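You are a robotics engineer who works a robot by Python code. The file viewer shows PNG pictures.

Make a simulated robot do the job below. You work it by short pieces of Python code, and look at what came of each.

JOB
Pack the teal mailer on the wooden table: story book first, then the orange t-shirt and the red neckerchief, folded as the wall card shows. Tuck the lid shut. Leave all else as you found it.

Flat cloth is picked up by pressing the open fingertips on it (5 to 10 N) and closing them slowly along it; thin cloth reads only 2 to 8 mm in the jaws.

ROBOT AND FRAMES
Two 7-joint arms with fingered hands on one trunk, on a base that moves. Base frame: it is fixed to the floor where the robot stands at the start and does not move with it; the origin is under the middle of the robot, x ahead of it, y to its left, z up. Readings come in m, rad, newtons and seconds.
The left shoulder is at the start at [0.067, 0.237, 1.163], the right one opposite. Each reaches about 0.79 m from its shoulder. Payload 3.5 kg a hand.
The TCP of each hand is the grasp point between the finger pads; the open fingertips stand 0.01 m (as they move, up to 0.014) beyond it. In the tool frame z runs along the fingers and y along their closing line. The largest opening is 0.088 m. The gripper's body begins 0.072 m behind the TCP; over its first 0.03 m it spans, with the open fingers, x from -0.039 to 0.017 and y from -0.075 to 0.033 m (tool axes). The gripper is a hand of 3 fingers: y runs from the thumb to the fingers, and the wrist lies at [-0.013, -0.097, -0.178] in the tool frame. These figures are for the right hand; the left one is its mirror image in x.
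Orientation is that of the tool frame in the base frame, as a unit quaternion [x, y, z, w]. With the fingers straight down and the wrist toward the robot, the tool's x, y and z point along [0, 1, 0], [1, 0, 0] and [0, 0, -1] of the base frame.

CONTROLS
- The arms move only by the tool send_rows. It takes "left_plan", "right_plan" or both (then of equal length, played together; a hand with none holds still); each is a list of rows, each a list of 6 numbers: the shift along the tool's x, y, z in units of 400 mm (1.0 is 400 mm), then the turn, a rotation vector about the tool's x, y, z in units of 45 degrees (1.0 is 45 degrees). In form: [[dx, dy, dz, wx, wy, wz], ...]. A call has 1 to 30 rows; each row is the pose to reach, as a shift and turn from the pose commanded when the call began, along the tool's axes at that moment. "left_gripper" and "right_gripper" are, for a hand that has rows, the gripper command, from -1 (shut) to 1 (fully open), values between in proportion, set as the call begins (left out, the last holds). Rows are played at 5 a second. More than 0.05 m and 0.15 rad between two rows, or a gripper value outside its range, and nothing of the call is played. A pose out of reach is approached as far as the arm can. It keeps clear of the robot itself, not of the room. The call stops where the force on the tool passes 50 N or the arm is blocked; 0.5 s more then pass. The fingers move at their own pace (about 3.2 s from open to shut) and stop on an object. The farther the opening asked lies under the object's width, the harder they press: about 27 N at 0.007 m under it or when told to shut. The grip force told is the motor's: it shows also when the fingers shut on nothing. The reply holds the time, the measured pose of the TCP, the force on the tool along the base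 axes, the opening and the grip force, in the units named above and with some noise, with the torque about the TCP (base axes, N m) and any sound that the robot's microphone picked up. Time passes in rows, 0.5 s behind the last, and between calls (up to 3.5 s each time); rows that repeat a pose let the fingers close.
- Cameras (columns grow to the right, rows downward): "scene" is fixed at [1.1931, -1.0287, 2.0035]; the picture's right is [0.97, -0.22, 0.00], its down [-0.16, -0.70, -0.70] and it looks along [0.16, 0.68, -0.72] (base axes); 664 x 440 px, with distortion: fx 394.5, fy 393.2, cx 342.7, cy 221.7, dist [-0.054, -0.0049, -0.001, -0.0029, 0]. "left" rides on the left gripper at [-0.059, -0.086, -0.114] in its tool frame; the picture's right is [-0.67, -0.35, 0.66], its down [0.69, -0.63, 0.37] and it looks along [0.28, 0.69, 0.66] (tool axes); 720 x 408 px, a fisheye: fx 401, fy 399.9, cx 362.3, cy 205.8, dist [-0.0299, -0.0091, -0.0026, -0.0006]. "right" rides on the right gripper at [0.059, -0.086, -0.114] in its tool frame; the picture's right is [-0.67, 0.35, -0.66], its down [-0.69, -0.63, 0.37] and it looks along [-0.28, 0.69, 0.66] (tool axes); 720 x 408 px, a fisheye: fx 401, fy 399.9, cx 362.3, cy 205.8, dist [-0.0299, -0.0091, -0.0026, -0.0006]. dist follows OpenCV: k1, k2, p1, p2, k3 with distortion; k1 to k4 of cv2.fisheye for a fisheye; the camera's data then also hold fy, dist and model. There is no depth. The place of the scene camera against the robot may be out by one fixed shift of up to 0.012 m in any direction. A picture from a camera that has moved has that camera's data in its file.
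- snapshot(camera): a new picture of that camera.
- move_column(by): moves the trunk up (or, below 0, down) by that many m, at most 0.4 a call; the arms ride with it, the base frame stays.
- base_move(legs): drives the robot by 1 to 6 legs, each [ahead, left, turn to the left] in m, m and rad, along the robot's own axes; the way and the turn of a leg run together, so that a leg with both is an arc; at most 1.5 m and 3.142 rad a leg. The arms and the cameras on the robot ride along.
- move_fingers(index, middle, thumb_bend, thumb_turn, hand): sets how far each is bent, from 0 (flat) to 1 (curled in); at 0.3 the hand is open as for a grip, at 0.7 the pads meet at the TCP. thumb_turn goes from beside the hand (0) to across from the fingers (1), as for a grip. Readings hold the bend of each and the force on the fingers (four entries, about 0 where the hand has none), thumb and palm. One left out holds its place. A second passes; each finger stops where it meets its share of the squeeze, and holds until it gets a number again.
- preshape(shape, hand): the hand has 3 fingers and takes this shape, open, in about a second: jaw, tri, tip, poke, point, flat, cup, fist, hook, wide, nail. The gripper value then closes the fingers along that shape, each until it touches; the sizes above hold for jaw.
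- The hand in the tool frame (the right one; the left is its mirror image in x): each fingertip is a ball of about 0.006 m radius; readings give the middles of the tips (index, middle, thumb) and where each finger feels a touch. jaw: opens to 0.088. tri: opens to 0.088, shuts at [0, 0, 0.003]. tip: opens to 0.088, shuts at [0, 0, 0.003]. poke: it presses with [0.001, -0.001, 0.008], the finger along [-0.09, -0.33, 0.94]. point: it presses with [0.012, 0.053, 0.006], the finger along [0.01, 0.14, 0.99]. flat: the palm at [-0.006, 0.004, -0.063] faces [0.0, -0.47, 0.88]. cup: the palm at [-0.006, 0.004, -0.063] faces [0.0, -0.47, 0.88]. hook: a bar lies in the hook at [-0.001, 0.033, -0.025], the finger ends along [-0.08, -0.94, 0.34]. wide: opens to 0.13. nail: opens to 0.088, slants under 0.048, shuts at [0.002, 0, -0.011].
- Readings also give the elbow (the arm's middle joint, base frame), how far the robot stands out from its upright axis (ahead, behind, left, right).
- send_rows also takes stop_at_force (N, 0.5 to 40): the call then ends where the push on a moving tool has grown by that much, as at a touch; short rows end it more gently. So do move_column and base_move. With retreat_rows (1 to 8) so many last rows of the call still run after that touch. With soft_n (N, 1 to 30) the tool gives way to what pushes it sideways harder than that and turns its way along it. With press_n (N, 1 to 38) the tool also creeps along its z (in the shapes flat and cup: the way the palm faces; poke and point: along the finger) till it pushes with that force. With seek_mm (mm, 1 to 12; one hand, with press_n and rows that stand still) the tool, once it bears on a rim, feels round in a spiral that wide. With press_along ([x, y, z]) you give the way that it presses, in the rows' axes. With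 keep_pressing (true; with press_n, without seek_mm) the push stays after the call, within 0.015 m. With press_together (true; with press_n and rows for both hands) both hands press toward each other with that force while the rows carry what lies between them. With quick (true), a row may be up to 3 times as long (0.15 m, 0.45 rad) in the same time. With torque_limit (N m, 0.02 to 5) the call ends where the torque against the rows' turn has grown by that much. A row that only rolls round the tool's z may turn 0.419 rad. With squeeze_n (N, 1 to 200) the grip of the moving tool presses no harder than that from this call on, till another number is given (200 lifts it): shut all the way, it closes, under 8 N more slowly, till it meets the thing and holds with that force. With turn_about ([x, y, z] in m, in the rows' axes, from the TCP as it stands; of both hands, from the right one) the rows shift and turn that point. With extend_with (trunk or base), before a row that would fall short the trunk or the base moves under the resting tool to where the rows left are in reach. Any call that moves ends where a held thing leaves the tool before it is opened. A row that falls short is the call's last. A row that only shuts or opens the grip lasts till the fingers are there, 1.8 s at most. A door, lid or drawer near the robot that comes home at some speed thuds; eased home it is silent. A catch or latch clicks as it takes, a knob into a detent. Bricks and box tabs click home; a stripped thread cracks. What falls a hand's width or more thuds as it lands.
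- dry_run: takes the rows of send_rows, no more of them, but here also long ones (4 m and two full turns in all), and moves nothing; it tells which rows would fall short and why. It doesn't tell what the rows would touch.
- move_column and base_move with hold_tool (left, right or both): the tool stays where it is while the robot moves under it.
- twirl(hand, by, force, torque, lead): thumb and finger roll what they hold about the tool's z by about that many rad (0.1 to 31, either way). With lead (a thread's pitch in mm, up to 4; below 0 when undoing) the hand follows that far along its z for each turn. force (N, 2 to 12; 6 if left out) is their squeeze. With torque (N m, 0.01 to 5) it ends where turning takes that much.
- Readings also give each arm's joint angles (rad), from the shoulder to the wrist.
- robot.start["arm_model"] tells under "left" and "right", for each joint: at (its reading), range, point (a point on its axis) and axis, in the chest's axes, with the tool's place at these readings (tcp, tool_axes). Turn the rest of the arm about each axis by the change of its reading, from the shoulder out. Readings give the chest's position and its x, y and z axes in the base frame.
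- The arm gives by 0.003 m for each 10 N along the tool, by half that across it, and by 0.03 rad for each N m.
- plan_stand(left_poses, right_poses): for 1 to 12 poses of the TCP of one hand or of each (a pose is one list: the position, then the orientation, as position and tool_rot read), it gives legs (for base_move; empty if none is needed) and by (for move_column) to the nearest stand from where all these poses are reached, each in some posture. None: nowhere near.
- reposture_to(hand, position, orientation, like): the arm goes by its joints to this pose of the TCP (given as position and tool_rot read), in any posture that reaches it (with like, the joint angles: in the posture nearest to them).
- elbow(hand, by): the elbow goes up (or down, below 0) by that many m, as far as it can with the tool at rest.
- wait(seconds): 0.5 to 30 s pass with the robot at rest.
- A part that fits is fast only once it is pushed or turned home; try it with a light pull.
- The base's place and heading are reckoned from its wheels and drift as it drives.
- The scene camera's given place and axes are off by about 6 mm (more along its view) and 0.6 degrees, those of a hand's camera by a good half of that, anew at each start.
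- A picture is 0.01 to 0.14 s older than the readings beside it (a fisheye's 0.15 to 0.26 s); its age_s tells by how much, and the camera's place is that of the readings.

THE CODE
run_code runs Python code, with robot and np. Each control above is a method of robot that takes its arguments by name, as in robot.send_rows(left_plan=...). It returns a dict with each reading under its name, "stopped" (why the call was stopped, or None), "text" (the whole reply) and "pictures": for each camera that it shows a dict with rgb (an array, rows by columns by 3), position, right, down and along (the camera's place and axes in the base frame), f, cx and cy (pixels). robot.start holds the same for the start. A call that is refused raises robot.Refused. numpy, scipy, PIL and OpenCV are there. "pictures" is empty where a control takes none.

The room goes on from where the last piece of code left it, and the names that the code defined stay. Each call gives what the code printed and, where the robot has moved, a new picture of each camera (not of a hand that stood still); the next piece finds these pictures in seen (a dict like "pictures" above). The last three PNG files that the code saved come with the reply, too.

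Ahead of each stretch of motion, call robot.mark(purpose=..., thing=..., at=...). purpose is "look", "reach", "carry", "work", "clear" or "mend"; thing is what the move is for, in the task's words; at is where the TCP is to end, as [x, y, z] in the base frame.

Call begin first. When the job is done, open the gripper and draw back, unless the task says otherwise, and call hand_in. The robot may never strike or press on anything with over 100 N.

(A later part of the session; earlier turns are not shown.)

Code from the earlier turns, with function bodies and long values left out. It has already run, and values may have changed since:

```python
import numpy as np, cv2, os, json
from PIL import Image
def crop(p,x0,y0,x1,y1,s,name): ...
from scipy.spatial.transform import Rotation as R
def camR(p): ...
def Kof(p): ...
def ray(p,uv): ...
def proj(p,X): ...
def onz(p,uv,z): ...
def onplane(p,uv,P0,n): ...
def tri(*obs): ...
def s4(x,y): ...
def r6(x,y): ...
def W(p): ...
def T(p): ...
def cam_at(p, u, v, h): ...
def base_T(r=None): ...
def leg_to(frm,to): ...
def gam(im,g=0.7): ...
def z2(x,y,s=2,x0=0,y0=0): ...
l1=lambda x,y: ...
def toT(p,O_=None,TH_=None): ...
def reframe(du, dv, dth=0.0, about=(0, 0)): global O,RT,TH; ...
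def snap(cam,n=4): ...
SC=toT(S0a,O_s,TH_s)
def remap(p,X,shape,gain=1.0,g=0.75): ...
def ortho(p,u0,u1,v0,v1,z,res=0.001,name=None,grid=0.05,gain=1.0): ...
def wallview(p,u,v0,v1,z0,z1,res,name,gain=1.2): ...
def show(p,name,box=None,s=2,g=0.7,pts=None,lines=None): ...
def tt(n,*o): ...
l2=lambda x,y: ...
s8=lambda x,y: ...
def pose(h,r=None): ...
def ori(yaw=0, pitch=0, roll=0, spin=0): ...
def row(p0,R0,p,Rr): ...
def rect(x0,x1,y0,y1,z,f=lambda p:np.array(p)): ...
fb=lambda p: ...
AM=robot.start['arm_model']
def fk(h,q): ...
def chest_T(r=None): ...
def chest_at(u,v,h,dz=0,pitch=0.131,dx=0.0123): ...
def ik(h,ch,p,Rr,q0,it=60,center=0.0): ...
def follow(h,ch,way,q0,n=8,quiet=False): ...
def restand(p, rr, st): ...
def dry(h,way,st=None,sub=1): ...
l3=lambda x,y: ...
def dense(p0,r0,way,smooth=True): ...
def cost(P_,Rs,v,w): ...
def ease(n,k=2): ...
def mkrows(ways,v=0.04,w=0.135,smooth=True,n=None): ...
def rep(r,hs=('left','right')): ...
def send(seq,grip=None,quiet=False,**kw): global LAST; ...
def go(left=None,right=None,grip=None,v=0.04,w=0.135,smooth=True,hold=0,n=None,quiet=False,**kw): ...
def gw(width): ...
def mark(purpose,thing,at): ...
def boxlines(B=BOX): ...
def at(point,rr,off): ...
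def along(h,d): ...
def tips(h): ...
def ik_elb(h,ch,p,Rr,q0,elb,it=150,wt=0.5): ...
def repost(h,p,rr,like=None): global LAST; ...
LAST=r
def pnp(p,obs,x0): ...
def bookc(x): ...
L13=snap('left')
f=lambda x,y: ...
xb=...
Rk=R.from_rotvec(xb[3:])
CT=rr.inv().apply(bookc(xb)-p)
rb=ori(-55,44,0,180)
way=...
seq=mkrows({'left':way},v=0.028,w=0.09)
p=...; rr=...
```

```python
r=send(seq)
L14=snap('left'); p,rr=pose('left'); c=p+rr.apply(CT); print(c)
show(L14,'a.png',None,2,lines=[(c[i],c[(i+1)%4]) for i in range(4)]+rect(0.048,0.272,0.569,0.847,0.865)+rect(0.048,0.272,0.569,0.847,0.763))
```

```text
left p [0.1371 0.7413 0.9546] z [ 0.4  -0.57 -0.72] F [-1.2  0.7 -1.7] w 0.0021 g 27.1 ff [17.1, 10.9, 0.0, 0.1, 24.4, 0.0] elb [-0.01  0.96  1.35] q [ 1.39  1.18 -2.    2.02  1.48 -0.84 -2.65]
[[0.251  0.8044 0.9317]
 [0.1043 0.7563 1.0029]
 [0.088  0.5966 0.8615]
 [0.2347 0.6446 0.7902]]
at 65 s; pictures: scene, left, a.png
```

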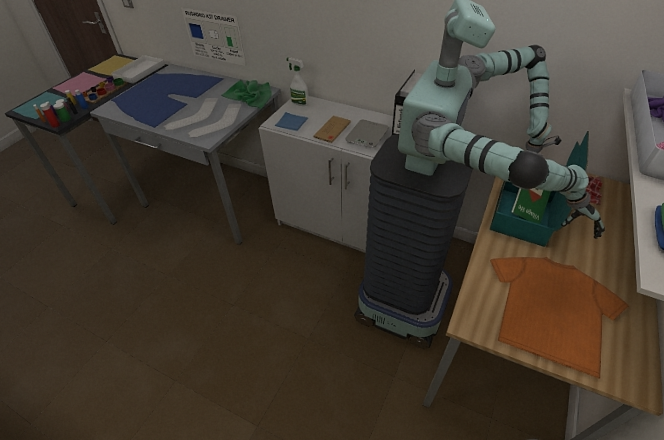

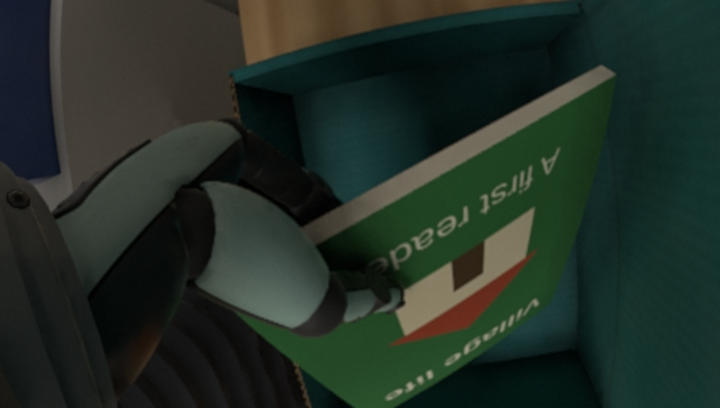

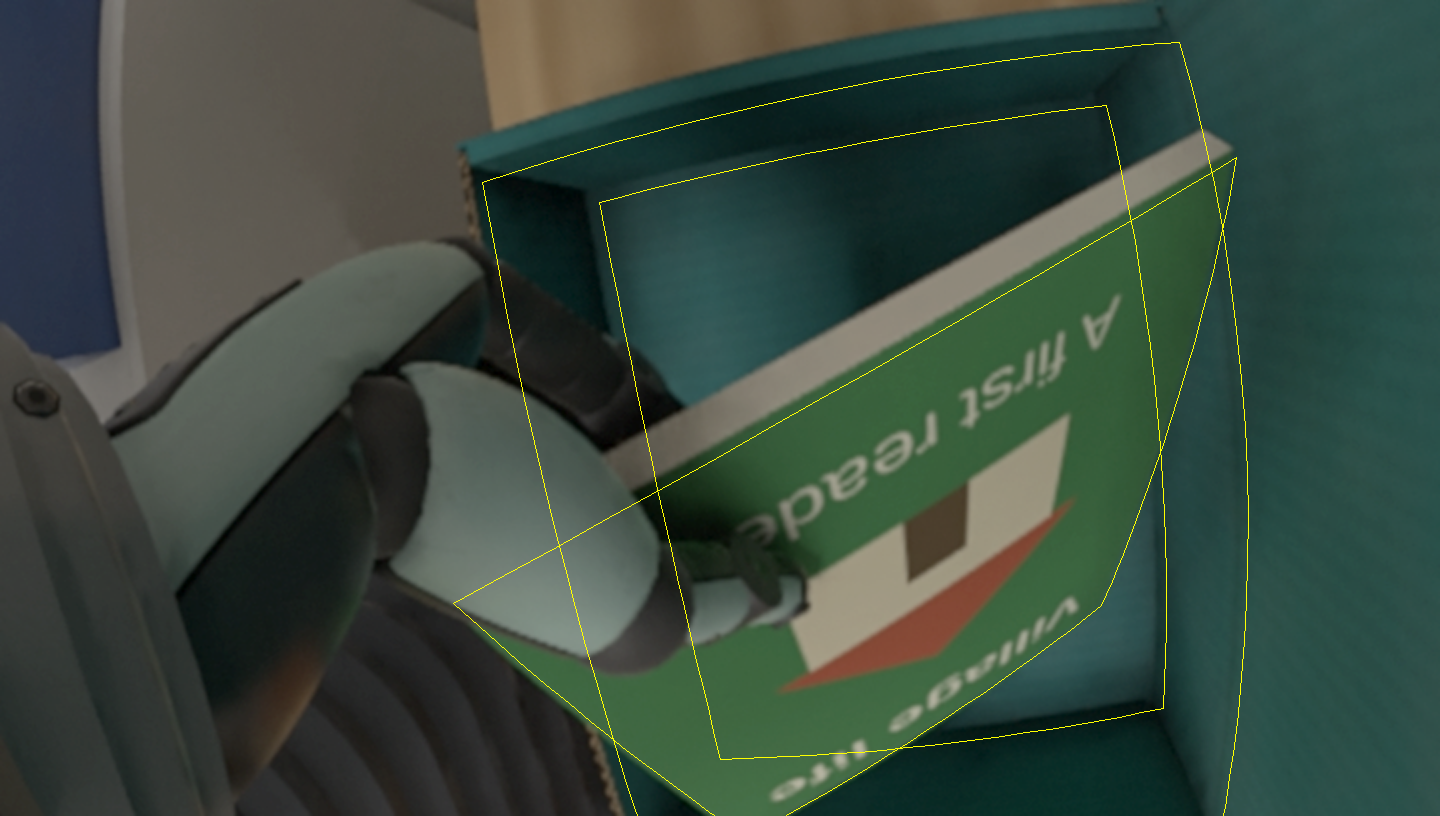

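```python
way=[([0.127,0.745,0.918],ori(-56,52,0,180)),([0.121,0.748,0.885],ori(-57,53,0,180)),([0.117,0.752,0.848],ori(-58,49,0,180))]
go(left=way,v=0.012,w=0.05,stop_at_force=9)
L15=snap('left'); show(L15,'a.png',(200,0,720,408),2.5)
print(LAST.get('left_touch'))
```

```text
left p [0.1163 0.7524 0.8475] z [ 0.41 -0.64 -0.65] F [-2.8  0.8 -0.1] w 0.0033 g 27.0 ff [15.7, 14.2, 0.1, 0.0, 29.1, 0.1] elb [-0.02  0.96  1.27] q [ 1.07  1.07 -1.96  1.8   1.1  -0.57 -2.68]
[[-0.0074, 0.0048, 0.0023], [0.0082, 0.0046, 0.0035], [-0.001, -0.0038, 0.002]]
at 70 s; pictures: scene, left, a.png
```

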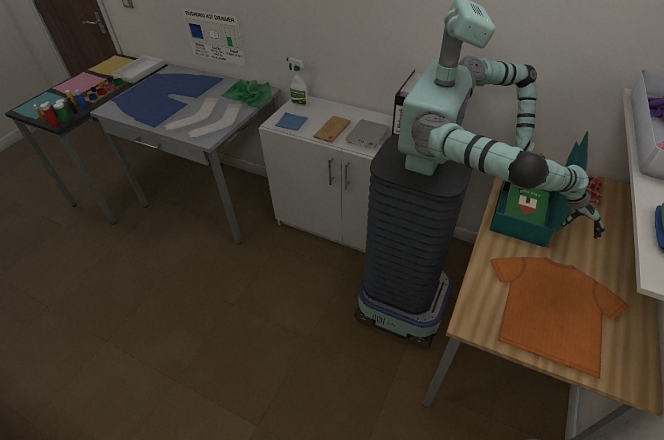

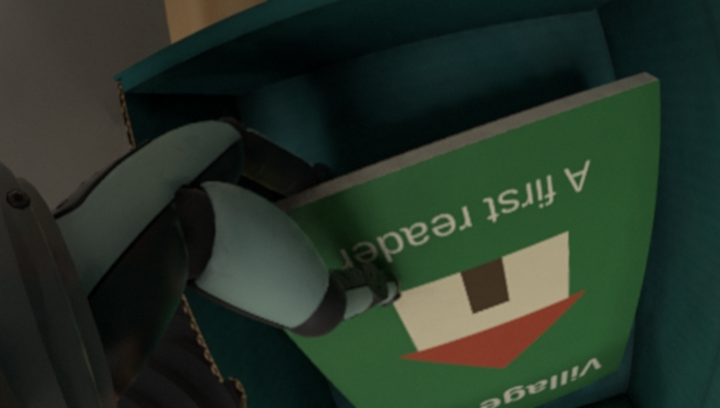

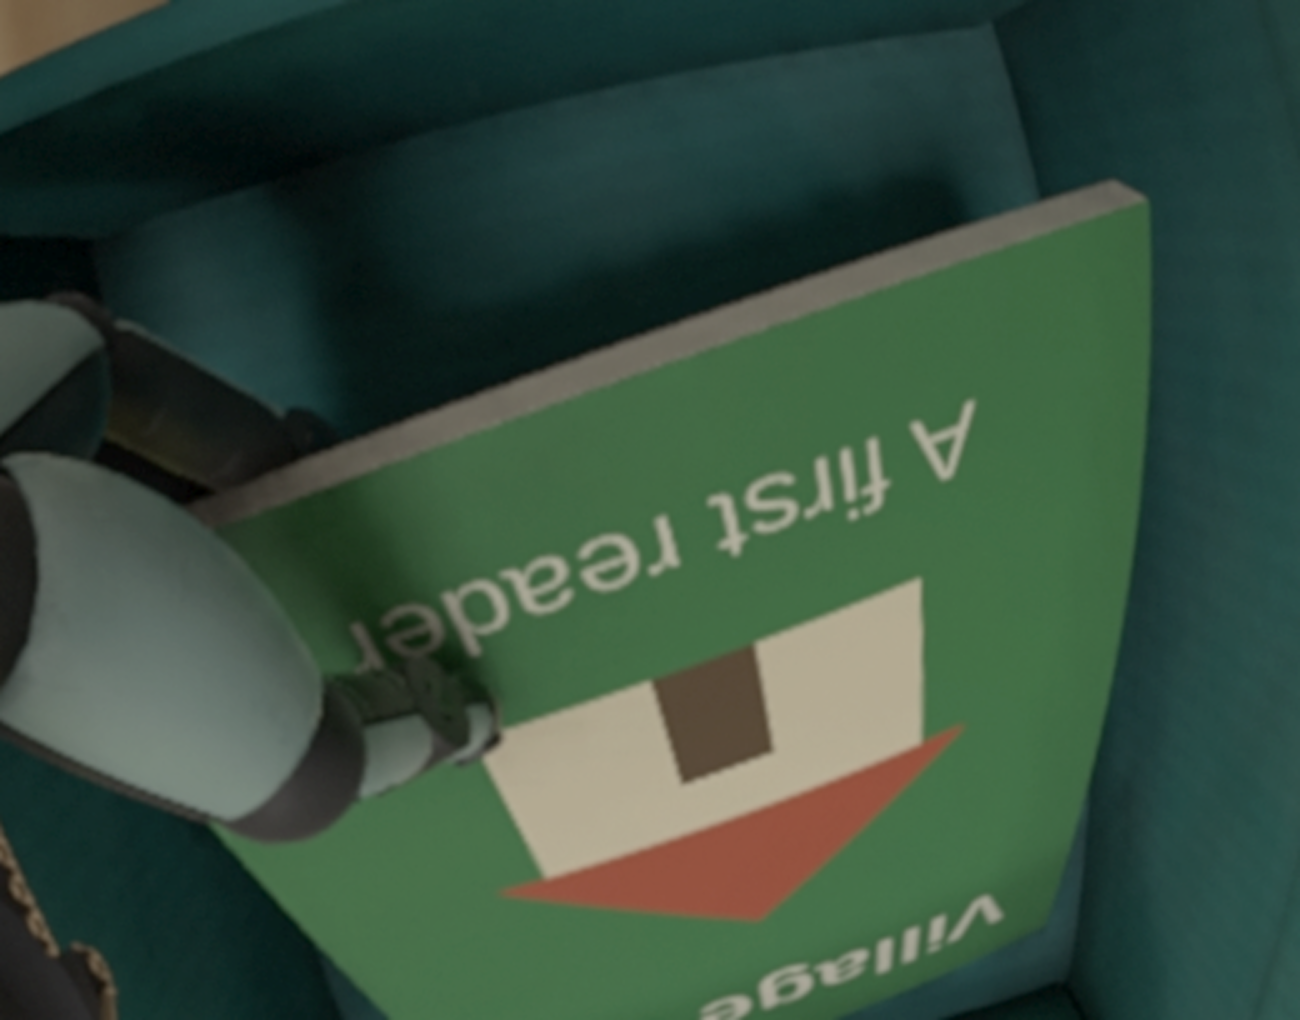

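```python
xb=pnp(L15,{'nl':f(1148,203),'fl':f(1047,927),'rl':f(969,724),'ra':f(762,921),'rr':f(498,893),'hl':f(921,576),'dbl':f(755,643),'dtl':f(774,750),'dtr':f(683,784),'dbr':f(652,681)},[0.16,0.79,0.85,0.2,0.3,-1.57])
print(bookc(xb)); print('floor',onz(L15,[f(992,24),f(1068,982),f(95,240)],0.763)); print(tips('left'))
for o_ in (0.04,0.06): pass
```

```text
rms 0.52
[[0.2375 0.8052 0.8561]
 [0.0691 0.7868 0.8691]
 [0.084  0.5908 0.7844]
 [0.2525 0.6093 0.7714]]
floor [[0.2668 0.8501 0.763 ]
 [0.2671 0.5725 0.763 ]
 [0.0432 0.8499 0.763 ]]
[[0.1199 0.7589 0.8395]
 [0.1082 0.7504 0.8386]
 [0.1198 0.7482 0.8522]]
at 70 s; pictures: none, as the robot has not moved
```

```python
p,rr=pose('left')
way=[([0.113,0.758,0.824],ori(-60,32,0,180)),([0.111,0.765,0.808],ori(-62,20,0,180)),([0.110,0.776,0.799],ori(-64,10,0,180))]
dry('left',way)
seq=mkrows({'left':way},n=13); seq['left']=[(p,rr)]*2+seq['left']
r=send(seq,grip={'left':gw(0.076)}); print(tips('left'))
L16=snap('left'); show(L16,'a.png',(200,0,720,408),2.5)
```

```text
every row is in reach
left fingertips at the last pose, as now bent (base frame): [[2.201, 0.05, 0.795], [2.186, 0.053, 0.794], [2.192, 0.037, 0.799]]
left p [0.1102 0.7753 0.7988] z [ 0.07 -0.16 -0.99] F [-1.2  1.1  1.4] w 0.0789 g 0.0 ff [0.0, 0.0, 0.0, 0.0, 0.1, 0.0] elb [0.05 0.85 1.23] q [ 1.18  0.63 -2.11  1.41  1.76 -1.25 -2.72]
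[[0.0984 0.8121 0.7876]
 [0.0829 0.8098 0.788 ]
 [0.13   0.7348 0.803 ]]
at 75 s; pictures: scene, left, a.png
```

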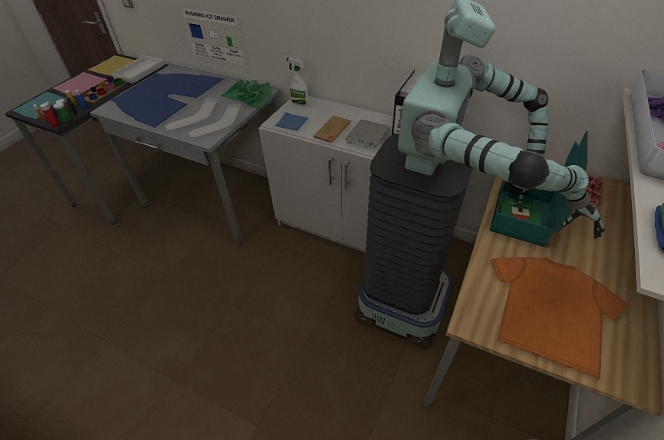

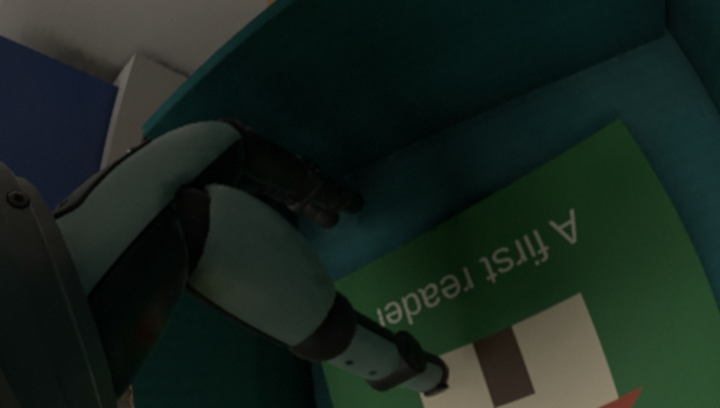

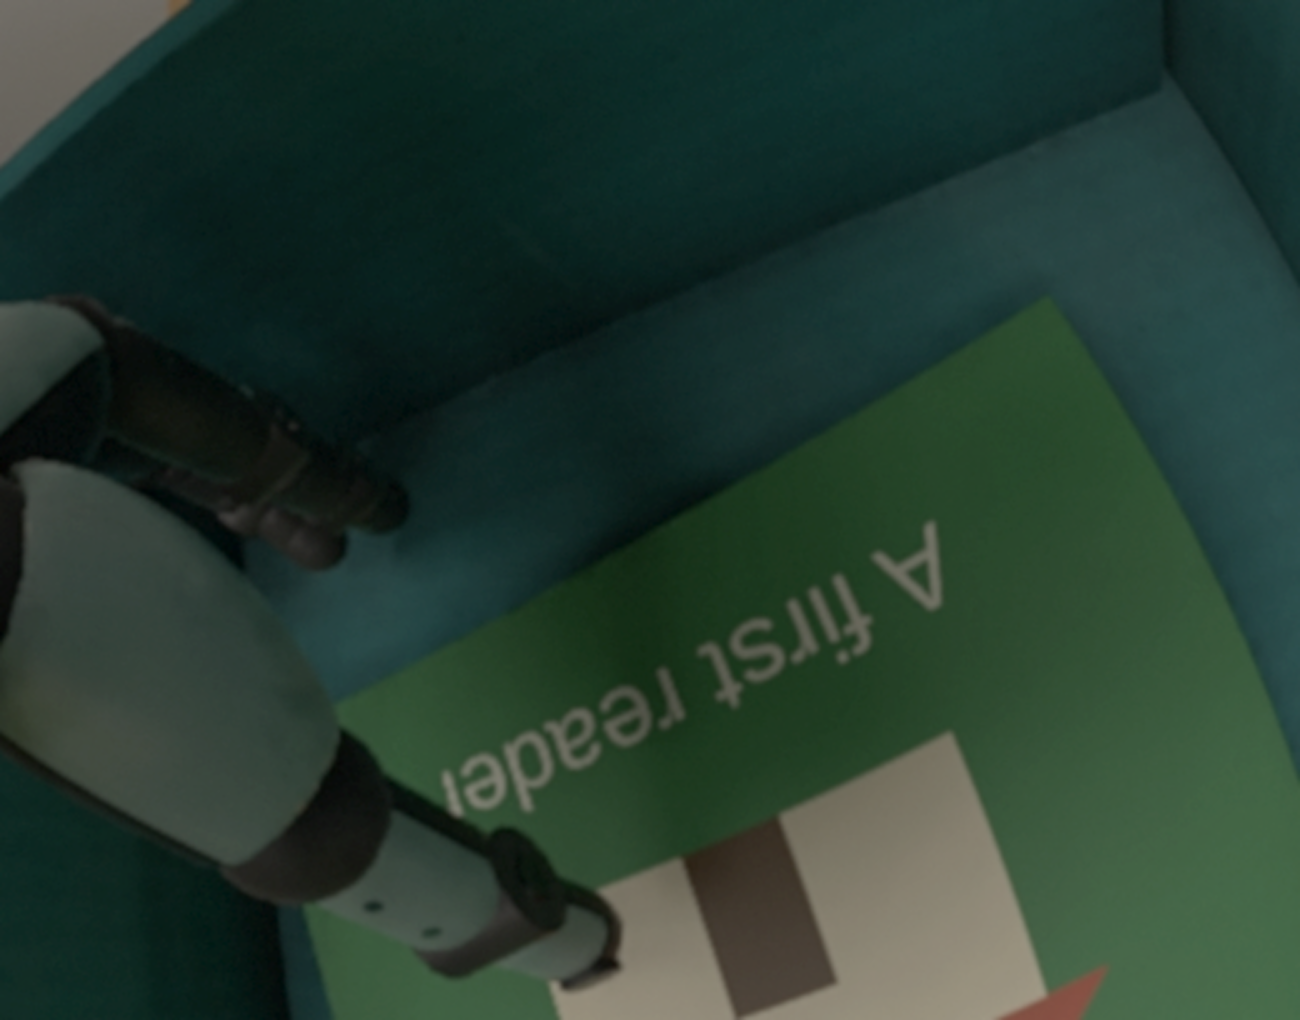

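```python
print(onz(L16,[f(1050,296)],0.772))
p,rr=pose('left')
way=[(p+[0.005,-0.01,0.09],ori(112,-8,0,0)),([0.14,0.74,0.98],ori(75,-3,0,0)),([0.16,0.70,1.06],ori(0,0,0,0))]
mark('clear','story book',way[-1][0])
dry('left',way)
go(left=way,grip={'left':gw(0.04)},w=0.14)
ST=(-0.41,0.19,0.0)
if T(LAST['left_elbow'])[2]>1.22 and not LAST['stopped']:
    mark('reach','orange t-shirt',[0.12,0.375,0.77])
    r=robot.base_move(legs=[leg_to(base_T(),ST)]); LAST=r; print(r['stopped'],base_T())
    r=robot.move_column(by=-0.16); LAST=r; rep(r)
```

```text
[[0.2183 0.8149 0.772 ]]
left hand would fall short: row 3 (row 3: joint 3, 7 at its end (1 is at the shoulder); short by 0.074 m and 1.047 rad; another posture of the arm reaches the last pose; with extend_with the robot looks for a place from which the rows are in reach)
left fingertips at the last pose, as now bent (base frame): [[2.213, -0.075, 1.055], [2.225, -0.067, 1.057], [2.149, -0.019, 1.057]]
left p [0.1461 0.7289 1.0092] z [-0.01 -0.03 -1.  ] F [ 0.4 -1.3  1.2] w 0.0396 g 0.1 ff [0.0, 0.0, 0.0, 0.0, 0.0, 0.0] elb [-0.04  0.92  1.15] q [ 0.64  0.76 -0.87  2.09  1.72 -2.86 -3.  ]
at 79 s; pictures: scene, left
```

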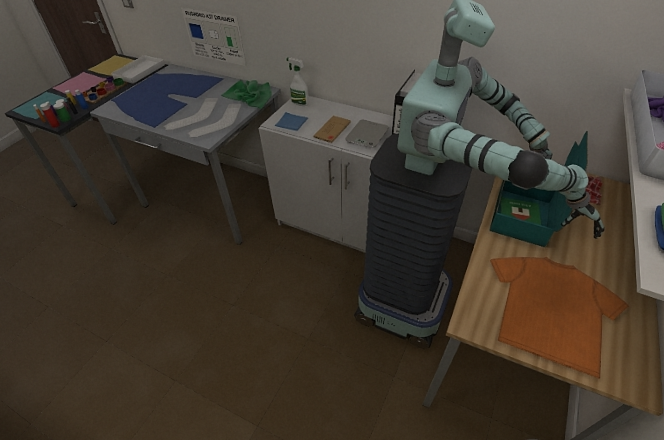

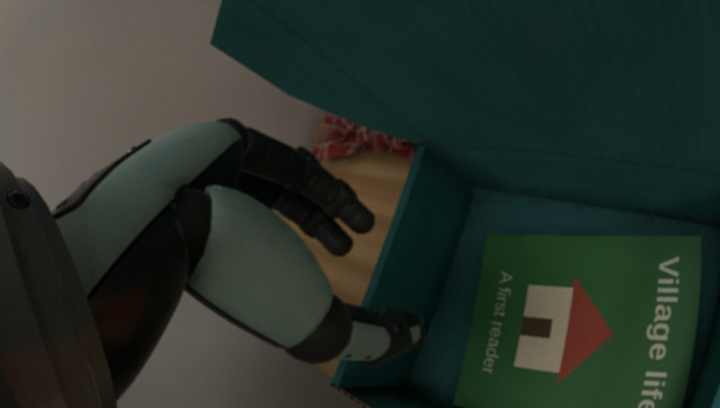

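```python
def dry(h,way,st=None,quiet=False):
    ways=h if isinstance(h,dict) else {h:way}; a={}
    for hh,wy in ways.items():
        p0,r0=pose(hh); rows=[]
        for p,rr in wy:
            if st is not None: p,rr=restand(p,rr,st)
            rows.append(row(p0,r0,p,rr))
        a[hh+'_plan']=rows
    try: o=robot.dry_run(**a)
    except robot.Refused as e: print('refused',e); return False
    ok=o['text'].startswith('every row')
    if not ok or not quiet: print([l[:420] for l in o['text'].split('\n') if 'fingertips' not in l])
    return ok
L17=snap('left'); ortho(L17,0.0,0.35,0.5,0.95,0.772,0.0006,'a.png')
mark('reach','orange t-shirt',[0.12,0.375,0.77])
r=robot.base_move(legs=[leg_to(base_T(),ST)]); LAST=r; print(r['stopped'],base_T())
r=robot.move_column(by=-0.14); LAST=r; rep(r)
```

```text
None [-0.4111  0.1903  0.0082]
left p [-0.0154  0.4187  0.8707] z [-0.01 -0.03 -1.  ] F [ 0.4 -0.3 -0.5] w 0.0396 g 0.1 ff [0.0, 0.0, 0.1, 0.0, 0.0, 0.1] elb [-0.13  0.62  1.12] q [ 1.13  1.01 -1.38  2.23  1.68 -2.38 -2.93]
right p [0.1304 0.0439 0.9482] z [ 0. -0. -1.] F [ 0.2 -0.5  0. ] w 0.0876 g 0.1 ff [0.1, 0.1, 0.0, 0.0, 0.1, 0.1] elb [-0.09 -0.2   1.26] q [ 1.75  1.   -1.82  1.9  -2.52  1.13 -1.86]
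at 84 s; pictures: scene, right, left, a.png
```

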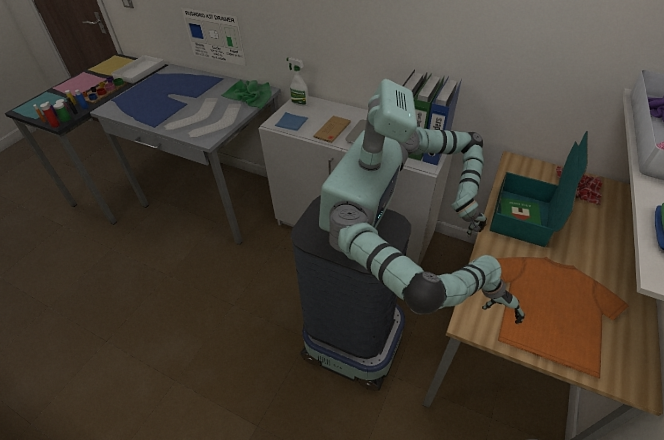

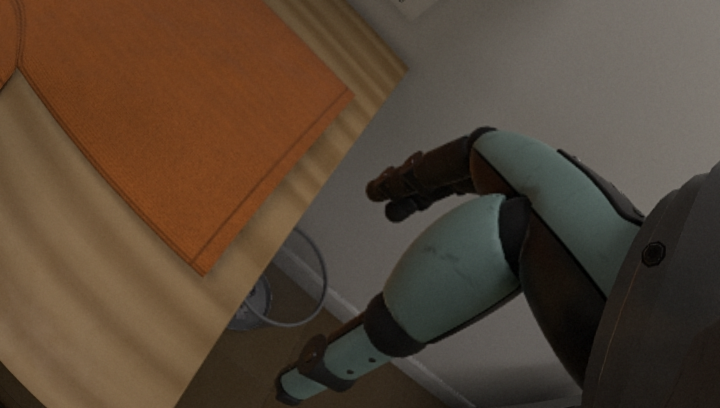

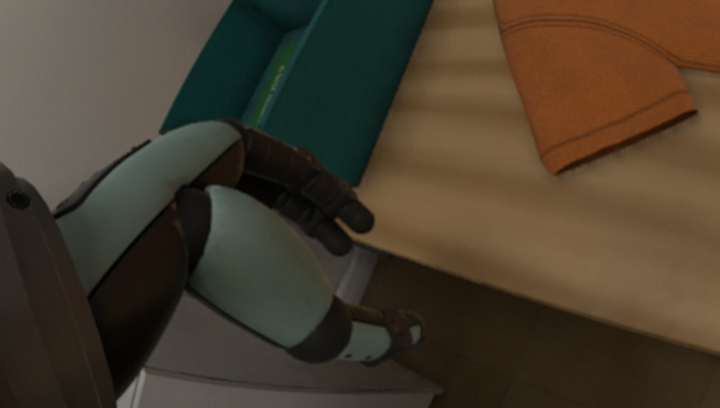

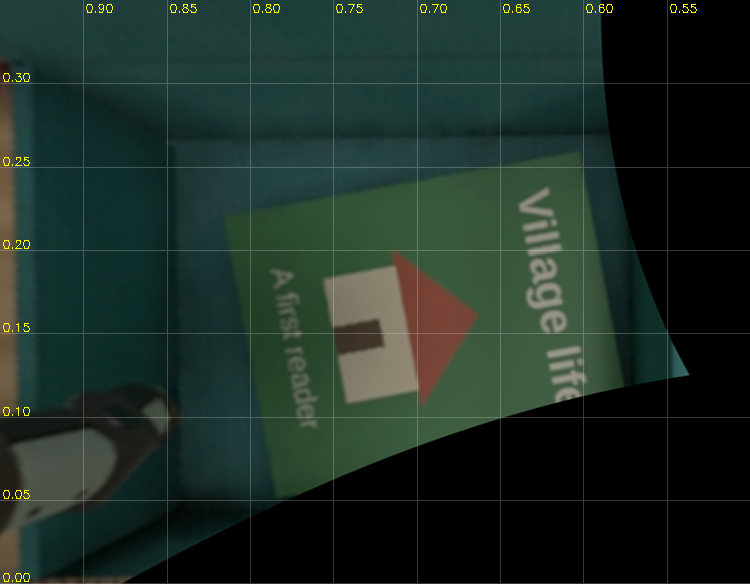

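```python
L18=snap('left');R18=snap('right')
print('L sleeve',onz(L18,[(555,174),(697,111),(679,67)],0.763),'box',onz(L18,[(358,186)],0.76),'edge',onz(L18,[(380,250),(715,349)],0.76))
print('R hem',onz(R18,[(204,277),(354,95),(17,70)],0.763),'edge',onz(R18,[(175,405),(409,68),(2,372),(40,405)],0.76))
print('S',onz(SC,[s4(27,890),s4(235,920),s4(638,1070),s4(203,600),s4(245,686),s4(284,690)],0.762))
ch=chest_T(); qL=np.array(LAST['left_joint angles']); rng=np.random.default_rng(0); rgL=np.array(AM['left']['range'])
def sols(h,p,rr,elb,n=40,ch=None):
    ch=ch or chest_T(); out=[]; q0=np.array(LAST[h+'_joint angles'])
    for i in range(n):
        s=np.r_[q0[:4],rng.uniform(-2.7,2.7,3)]
        q,e,er,pts=ik_elb(h,ch,p,rr,s,elb,it=70)
        if e<0.002 and er<0.01 and not any(np.abs(q-o[0]).max()<0.6 for o in out): out.append((q,pts))
    return out
for q,pts in sols('left',[0.10,0.37,0.89],ori(0),[-0.12,0.66,1.15]):
    print(q.round(2),pts[3].round(2),'dq',np.abs(q-qL).max().round(2))
    print('   ',[ (ch[1]@fk('left',qL+(q-qL)*s)[0]+ch[0]).round(2).tolist() for s in np.linspace(0,1,7)])
```

```text
L sleeve [[0.0797 0.4041 0.763 ]
 [0.1372 0.3133 0.763 ]
 [0.1704 0.3263 0.763 ]] box [[0.0473 0.5707 0.76  ]] edge [[0.0018 0.5207 0.76  ]
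 [0.0039 0.2772 0.76  ]]
R hem [[0.1716 0.0631 0.763 ]
 [0.4992 0.0657 0.763 ]
 [0.1675 0.3172 0.763 ]] edge [[ 0.0732  0.0244  0.76  ]
 [ 0.6963  0.027   0.76  ]
 [-0.0006  0.1408  0.76  ]
 [ 0.0027  0.1054  0.76  ]]
S [[-0.0005 -0.0078  0.762 ]
 [ 0.1721  0.0383  0.762 ]
 [ 0.5067  0.0372  0.762 ]
 [ 0.0789  0.3838  0.762 ]
 [ 0.1367  0.2932  0.762 ]
 [ 0.1726  0.3042  0.762 ]]
[ 1.23  1.05 -1.37  1.96  1.06 -1.34  1.79] [-0.13  0.63  1.15] dq 4.72
    [[-0.02, 0.42, 0.87], [0.02, 0.42, 0.88], [0.05, 0.43, 0.9], [0.06, 0.44, 0.9], [0.06, 0.44, 0.89], [0.07, 0.41, 0.88], [0.1, 0.37, 0.89]]
[ 1.27  1.06 -1.41  1.96 -2.81  1.32 -2.07] [-0.13  0.62  1.15] dq 4.49
    [[-0.02, 0.42, 0.87], [0.08, 0.35, 0.92], [0.12, 0.26, 1.01], [0.06, 0.19, 1.06], [-0.01, 0.18, 1.0], [0.01, 0.25, 0.91], [0.1, 0.37, 0.89]]
[ 0.52  0.33 -0.25  1.93  2.67  1.98  2.95] [-0.21  0.5   0.92] dq 5.88
    [[-0.02, 0.42, 0.87], [-0.07, 0.28, 0.87], [-0.1, 0.16, 0.96], [-0.04, 0.11, 1.13], [0.12, 0.23, 1.2], [0.19, 0.38, 1.05], [0.1, 0.37, 0.89]]
at 84 s; pictures: none, as the robot has not moved
```

```python
reframe(0.0,0.013,0.0)
repost('left',[0.10,0.36,0.89],ori(0),[1.23,1.05,-1.37,1.96,1.06,-1.34,1.79])
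wl=[([0.118,0.372,0.82],ori(0))]; wr=[([0.198,0.068,0.82],ori(0))]
if dry({'left':wl,'right':wr},None):
    go(left=wl,right=wr,grip={'left':gw(0.036),'right':gw(0.036)},v=0.02)
L19=snap('left');R19=snap('right')
a=ortho(L19,0.02,0.35,0.22,0.56,0.763,0.0005); b=ortho(R19,0.02,0.35,-0.02,0.32,0.763,0.0005); Image.fromarray(np.hstack([a,b])).save('a.png')
print(LAST['left_fingertips'],LAST['right_fingertips'])
```

```text
left p [0.0999 0.3596 0.8904] z [-0.  0. -1.] F [0.4 0.4 0.3] w 0.0396 g 0.2 ff [0.1, 0.0, 0.0, 0.0, 0.1, 0.1] elb [-0.13  0.62  1.14] q [ 1.21  1.06 -1.33  1.98  1.07 -1.37  1.79]
['every row is in reach']
left p [0.118  0.3721 0.8196] z [-0.  0. -1.] F [0.2 1.  0.5] w 0.0366 g 0.1 ff [0.1, 0.0, 0.1, 0.0, 0.0, 0.0] elb [-0.13  0.61  1.1 ] q [ 1.09  0.97 -1.35  1.79  0.89 -1.2   1.7 ]
right p [0.1975 0.0675 0.8219] z [ 0.  0. -1.] F [ 0.2 -0.6  0.6] w 0.0363 g 0.0 ff [0.0, 0.0, 0.0, 0.1, 0.1, 0.1] elb [-0.05 -0.14  1.16] q [ 1.5   0.65 -1.8   1.36 -2.56  0.93 -1.84]
[[-0.0051, 0.0232, 0.0031], [0.0093, 0.0242, 0.0029], [0.0002, -0.0236, 0.002]] [[0.0054, 0.0243, 0.0025], [-0.0086, 0.023, 0.0026], [0.0, -0.0246, 0.0018]]
at 91 s; pictures: scene, right, left, a.png
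```

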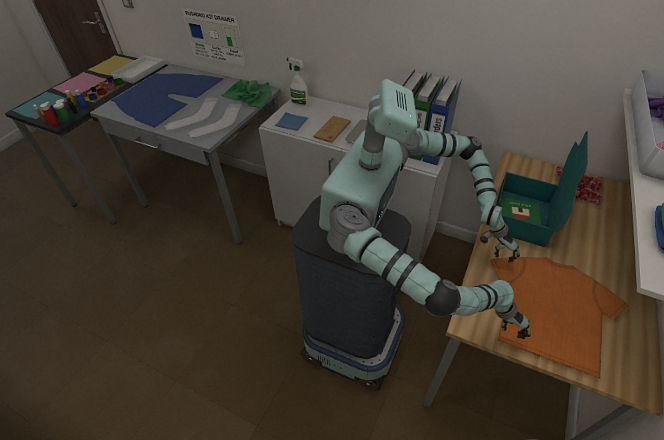

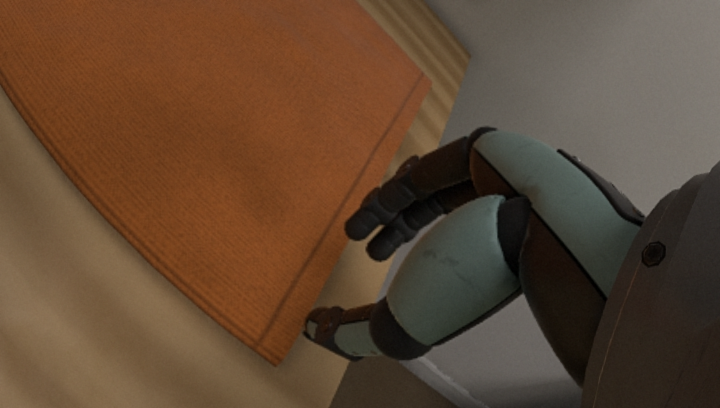

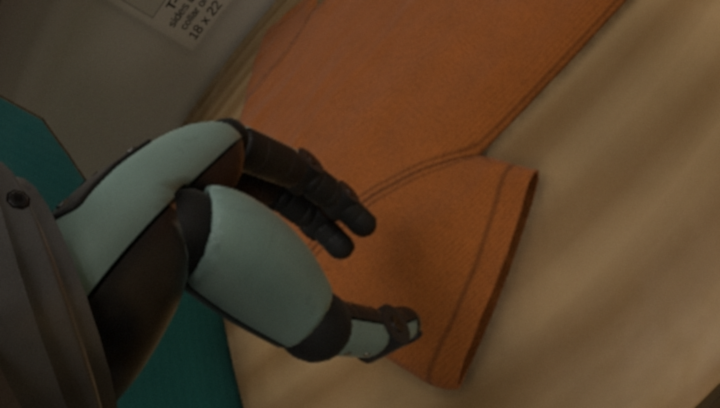

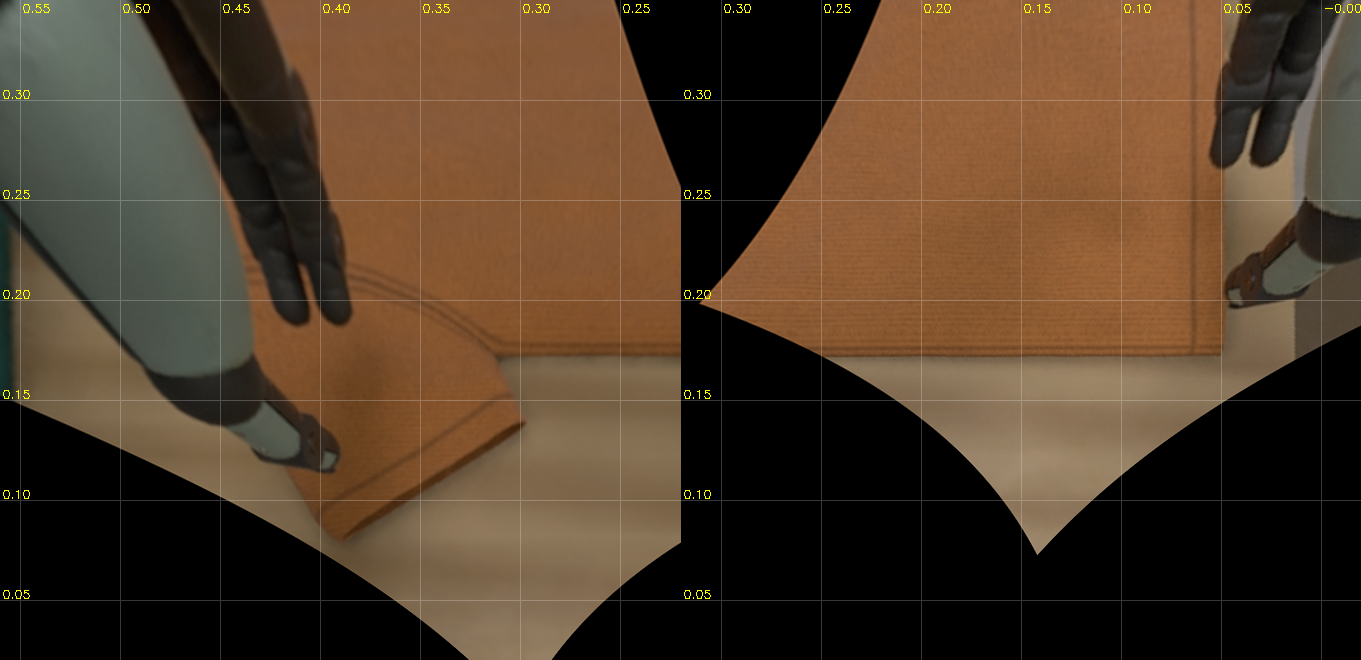

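```python
D0=ori(0)
go(left=[([0.122,0.375,0.774],D0)],right=[([0.201,0.068,0.774],D0)],v=0.02,quiet=True)
def still(hs,n): return {h:[pose(h)]*n for h in hs}
r=send(still(('left','right'),4),press_n=7)
r=send(still(('left','right'),9),grip={'left':-1,'right':-1},press_n=7)
print(LAST['left_fingertips'],LAST['right_fingertips'])
```

```text
left p [0.1232 0.3748 0.7706] z [ 0.   -0.01 -1.  ] F [-0.7 -0.1  7.4] w 0.0363 g 0.2 ff [0.1, 0.0, 0.1, 0.0, 0.1, 0.1] elb [-0.13  0.59  1.08] q [ 1.02  0.89 -1.39  1.64  0.76 -1.06  1.67]
right p [0.1999 0.0685 0.7712] z [ 0. -0. -1.] F [0.7 0.4 5.7] w 0.0363 g 0.1 ff [0.0, 0.0, 0.0, 0.0, 0.0, 0.1] elb [-0.06 -0.12  1.12] q [ 1.4   0.55 -1.8   1.19 -2.59  0.84 -1.82]
left p [0.1225 0.3746 0.771 ] z [ 0.   -0.01 -1.  ] F [ 0.9 -1.2  9.2] w 0.0 g 26.1 ff [0.1, 0.1, 0.1, 0.0, 0.1, 0.0] elb [-0.13  0.59  1.07] q [ 1.02  0.89 -1.39  1.64  0.76 -1.06  1.67]
right p [0.1994 0.0685 0.7714] z [-0.  0. -1.] F [-0.7  0.9  6.1] w 0.0 g 27.4 ff [0.1, 0.0, 0.0, 0.0, 0.0, 0.1] elb [-0.06 -0.12  1.12] q [ 1.4   0.55 -1.81  1.19 -2.58  0.84 -1.83]
[[-0.0059, 0.0003, 0.0031], [0.009, 0.0013, 0.0029], [0.0008, -0.0088, 0.003]] [[0.0052, 0.0029, 0.0029], [-0.009, 0.0024, 0.0031], [-0.0005, -0.009, 0.0034]]
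at 98 s; pictures: scene, right, left
```

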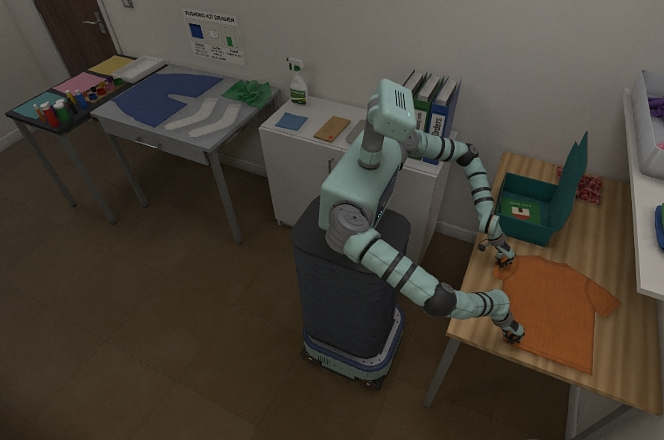

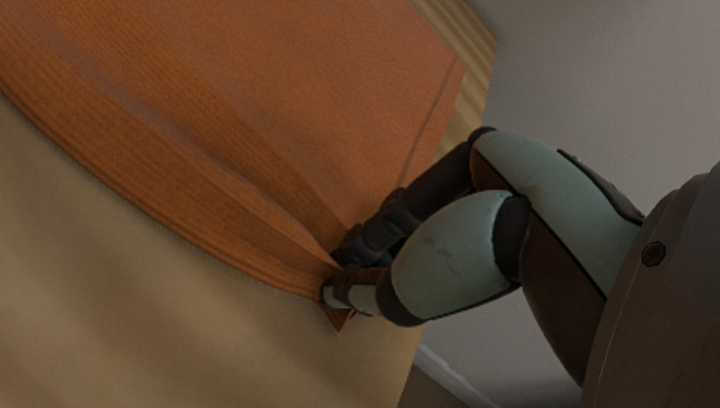

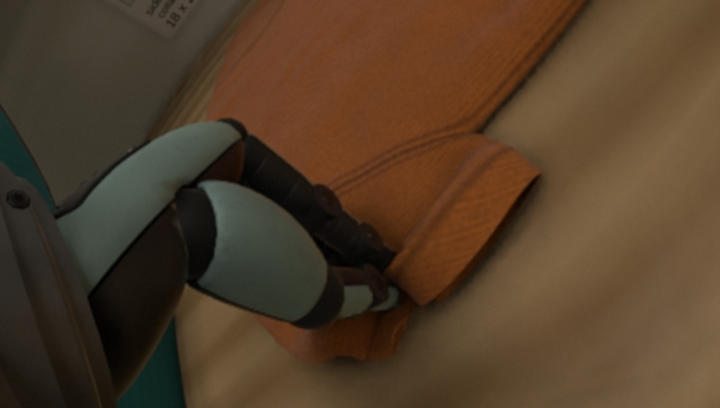

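```python
pl,_=pose('left');pr,_=pose('right')
wl=[(pl+[-0.02,0,0.017],D0),(pl+[-0.15,0,0.02],D0)]; wr=[(pr+[-0.02,0,0.017],D0),(pr+[-0.15,0,0.02],D0)]
mark('work','orange t-shirt',wl[-1][0])
if dry({'left':wl,'right':wr},None): go(left=wl,right=wr,v=0.022)
def views(u0=-0.1,u1=0.55,v0=-0.05,v1=0.62,z=0.764,res=0.001,name='a.png',cams=('left','right','scene')):
    global V
    V={c:snap(c) for c in cams}; ims=[ortho(V[c],u0,u1,v0,v1,z,res) for c in cams]
    Image.fromarray(np.hstack(ims)).save(name)
views(res=0.0011)
```

```text
['right hand would fall short: row 2 (row 2: joint 5 at its end (1 is at the shoulder); short by 0.027 m and 0.0 rad; another posture of the arm reaches the last pose; with extend_with the robot looks for a place from which the rows are in reach)']
at 98 s; pictures: scene, a.png
```

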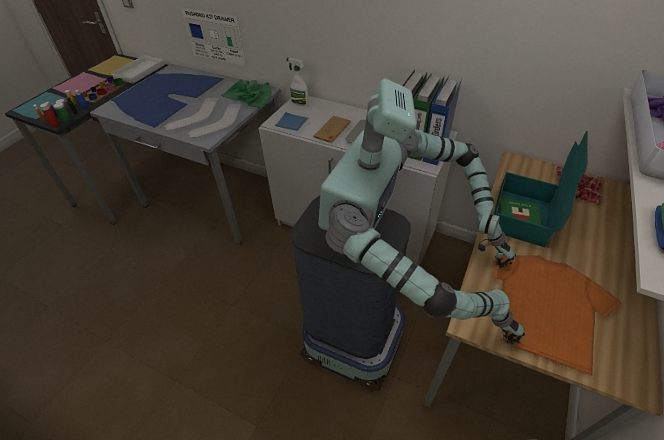

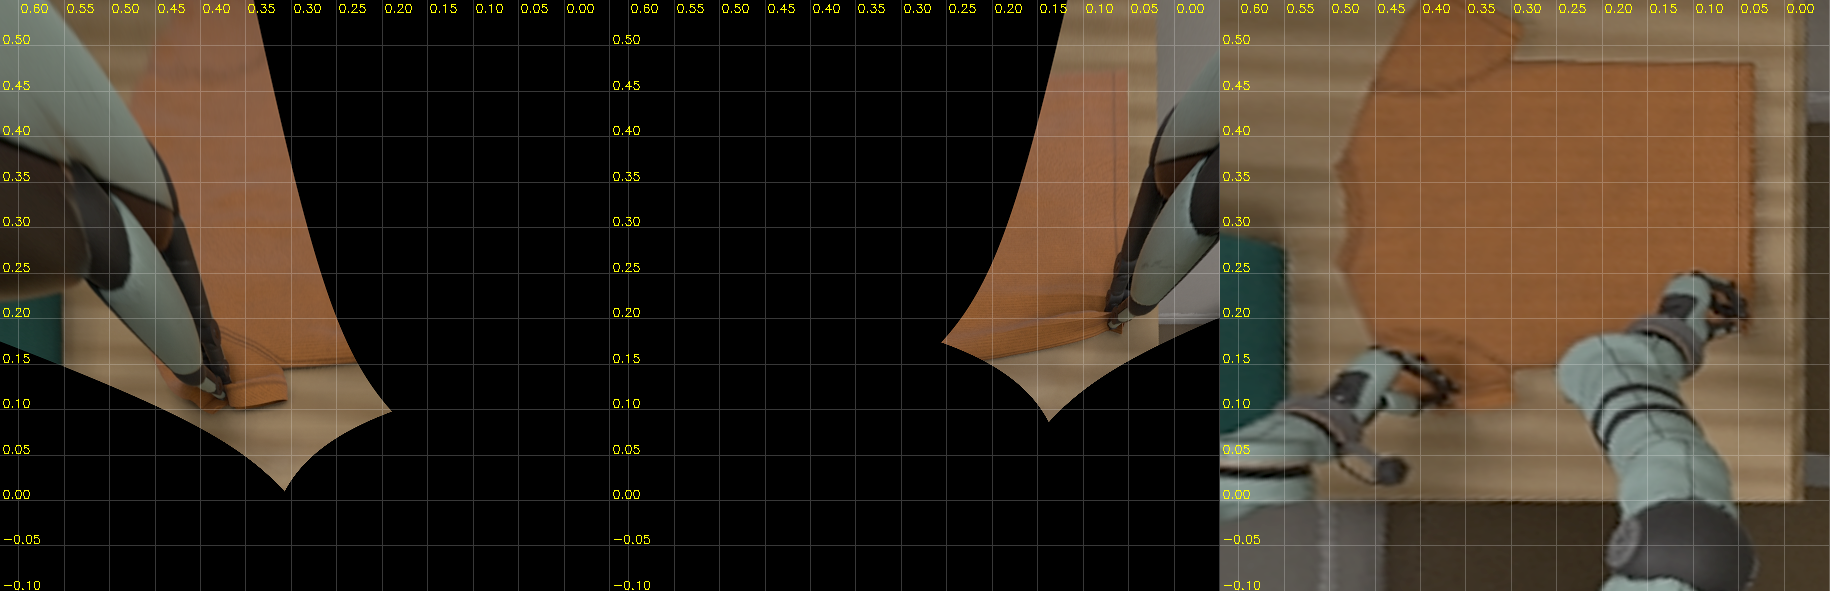

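```python
for o in [(0,20),(15,0),(-15,0),(0,-15),(20,15),(-20,15)]:
    print(o); dry('right',[(pr+[-0.02,0,0.017],D0),(pr+[-0.08,0,0.02],ori(o[0]/2,o[1]/2)),(pr+[-0.14,0,0.02],ori(*o))])
```

```text
(0, 20)
['right hand would fall short: row 2, 3 (row 2: joint 5 at its end (1 is at the shoulder); short by 0.026 m and 0.07 rad; another posture of the arm reaches the last pose; with extend_with the robot looks for a place from which the rows are in reach)']
(15, 0)
['right hand would fall short: row 3 (row 3: joint 5 at its end (1 is at the shoulder); short by 0.045 m and 0.105 rad; another posture of the arm reaches the last pose; with extend_with the robot looks for a place from which the rows are in reach)']
(-15, 0)
['every row is in reach']
(0, -15)
['every row is in reach']
(20, 15)
['right hand would fall short: row 2, 3 (row 2: joint 5 at its end (1 is at the shoulder); short by 0.028 m and 0.105 rad; another posture of the arm reaches the last pose; with extend_with the robot looks for a place from which the rows are in reach)']
(-20, 15)
['every row is in reach']
at 98 s; pictures: scene
```

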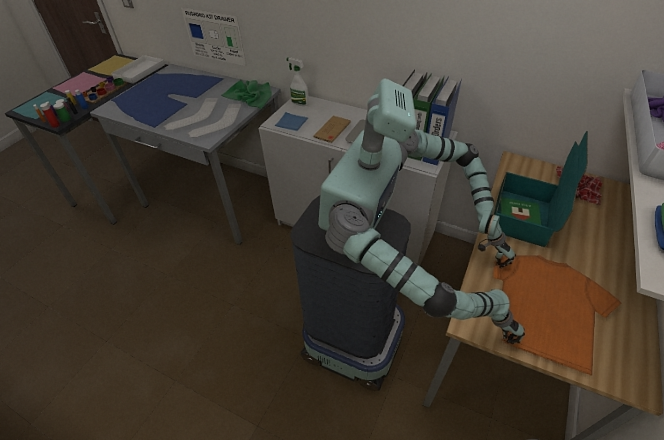

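```python
mk=lambda p:[(p+[-0.02,0,0.015],ori(0,-3)),(p+[-0.08,0,0.018],ori(0,-9)),(p+[-0.14,0,0.018],ori(0,-15))]
wl,wr=mk(pl),mk(pr)
if dry({'left':wl,'right':wr},None): go(left=wl,right=wr,v=0.02)
views(res=0.0011)
```

```text
['every row is in reach']
left p [-0.0173  0.3749  0.7861] z [-0.26  0.   -0.97] F [ 1.3 -0.   1.8] w 0.0 g 27.1 ff [0.0, 0.0, 0.1, 0.0, 0.1, 0.0] elb [-0.16  0.63  1.1 ] q [ 1.    1.07 -1.43  2.08  1.03 -1.35  1.84]
right p [0.0601 0.0683 0.7866] z [-0.26 -0.   -0.97] F [1.8 1.6 0.6] w 0.0 g 27.3 ff [0.0, 0.0, 0.0, 0.1, 0.1, 0.0] elb [-0.06 -0.16  1.16] q [ 1.49  0.73 -1.87  1.73 -2.52  1.08 -1.76]
at 101 s; pictures: scene, right, left, a.png
```

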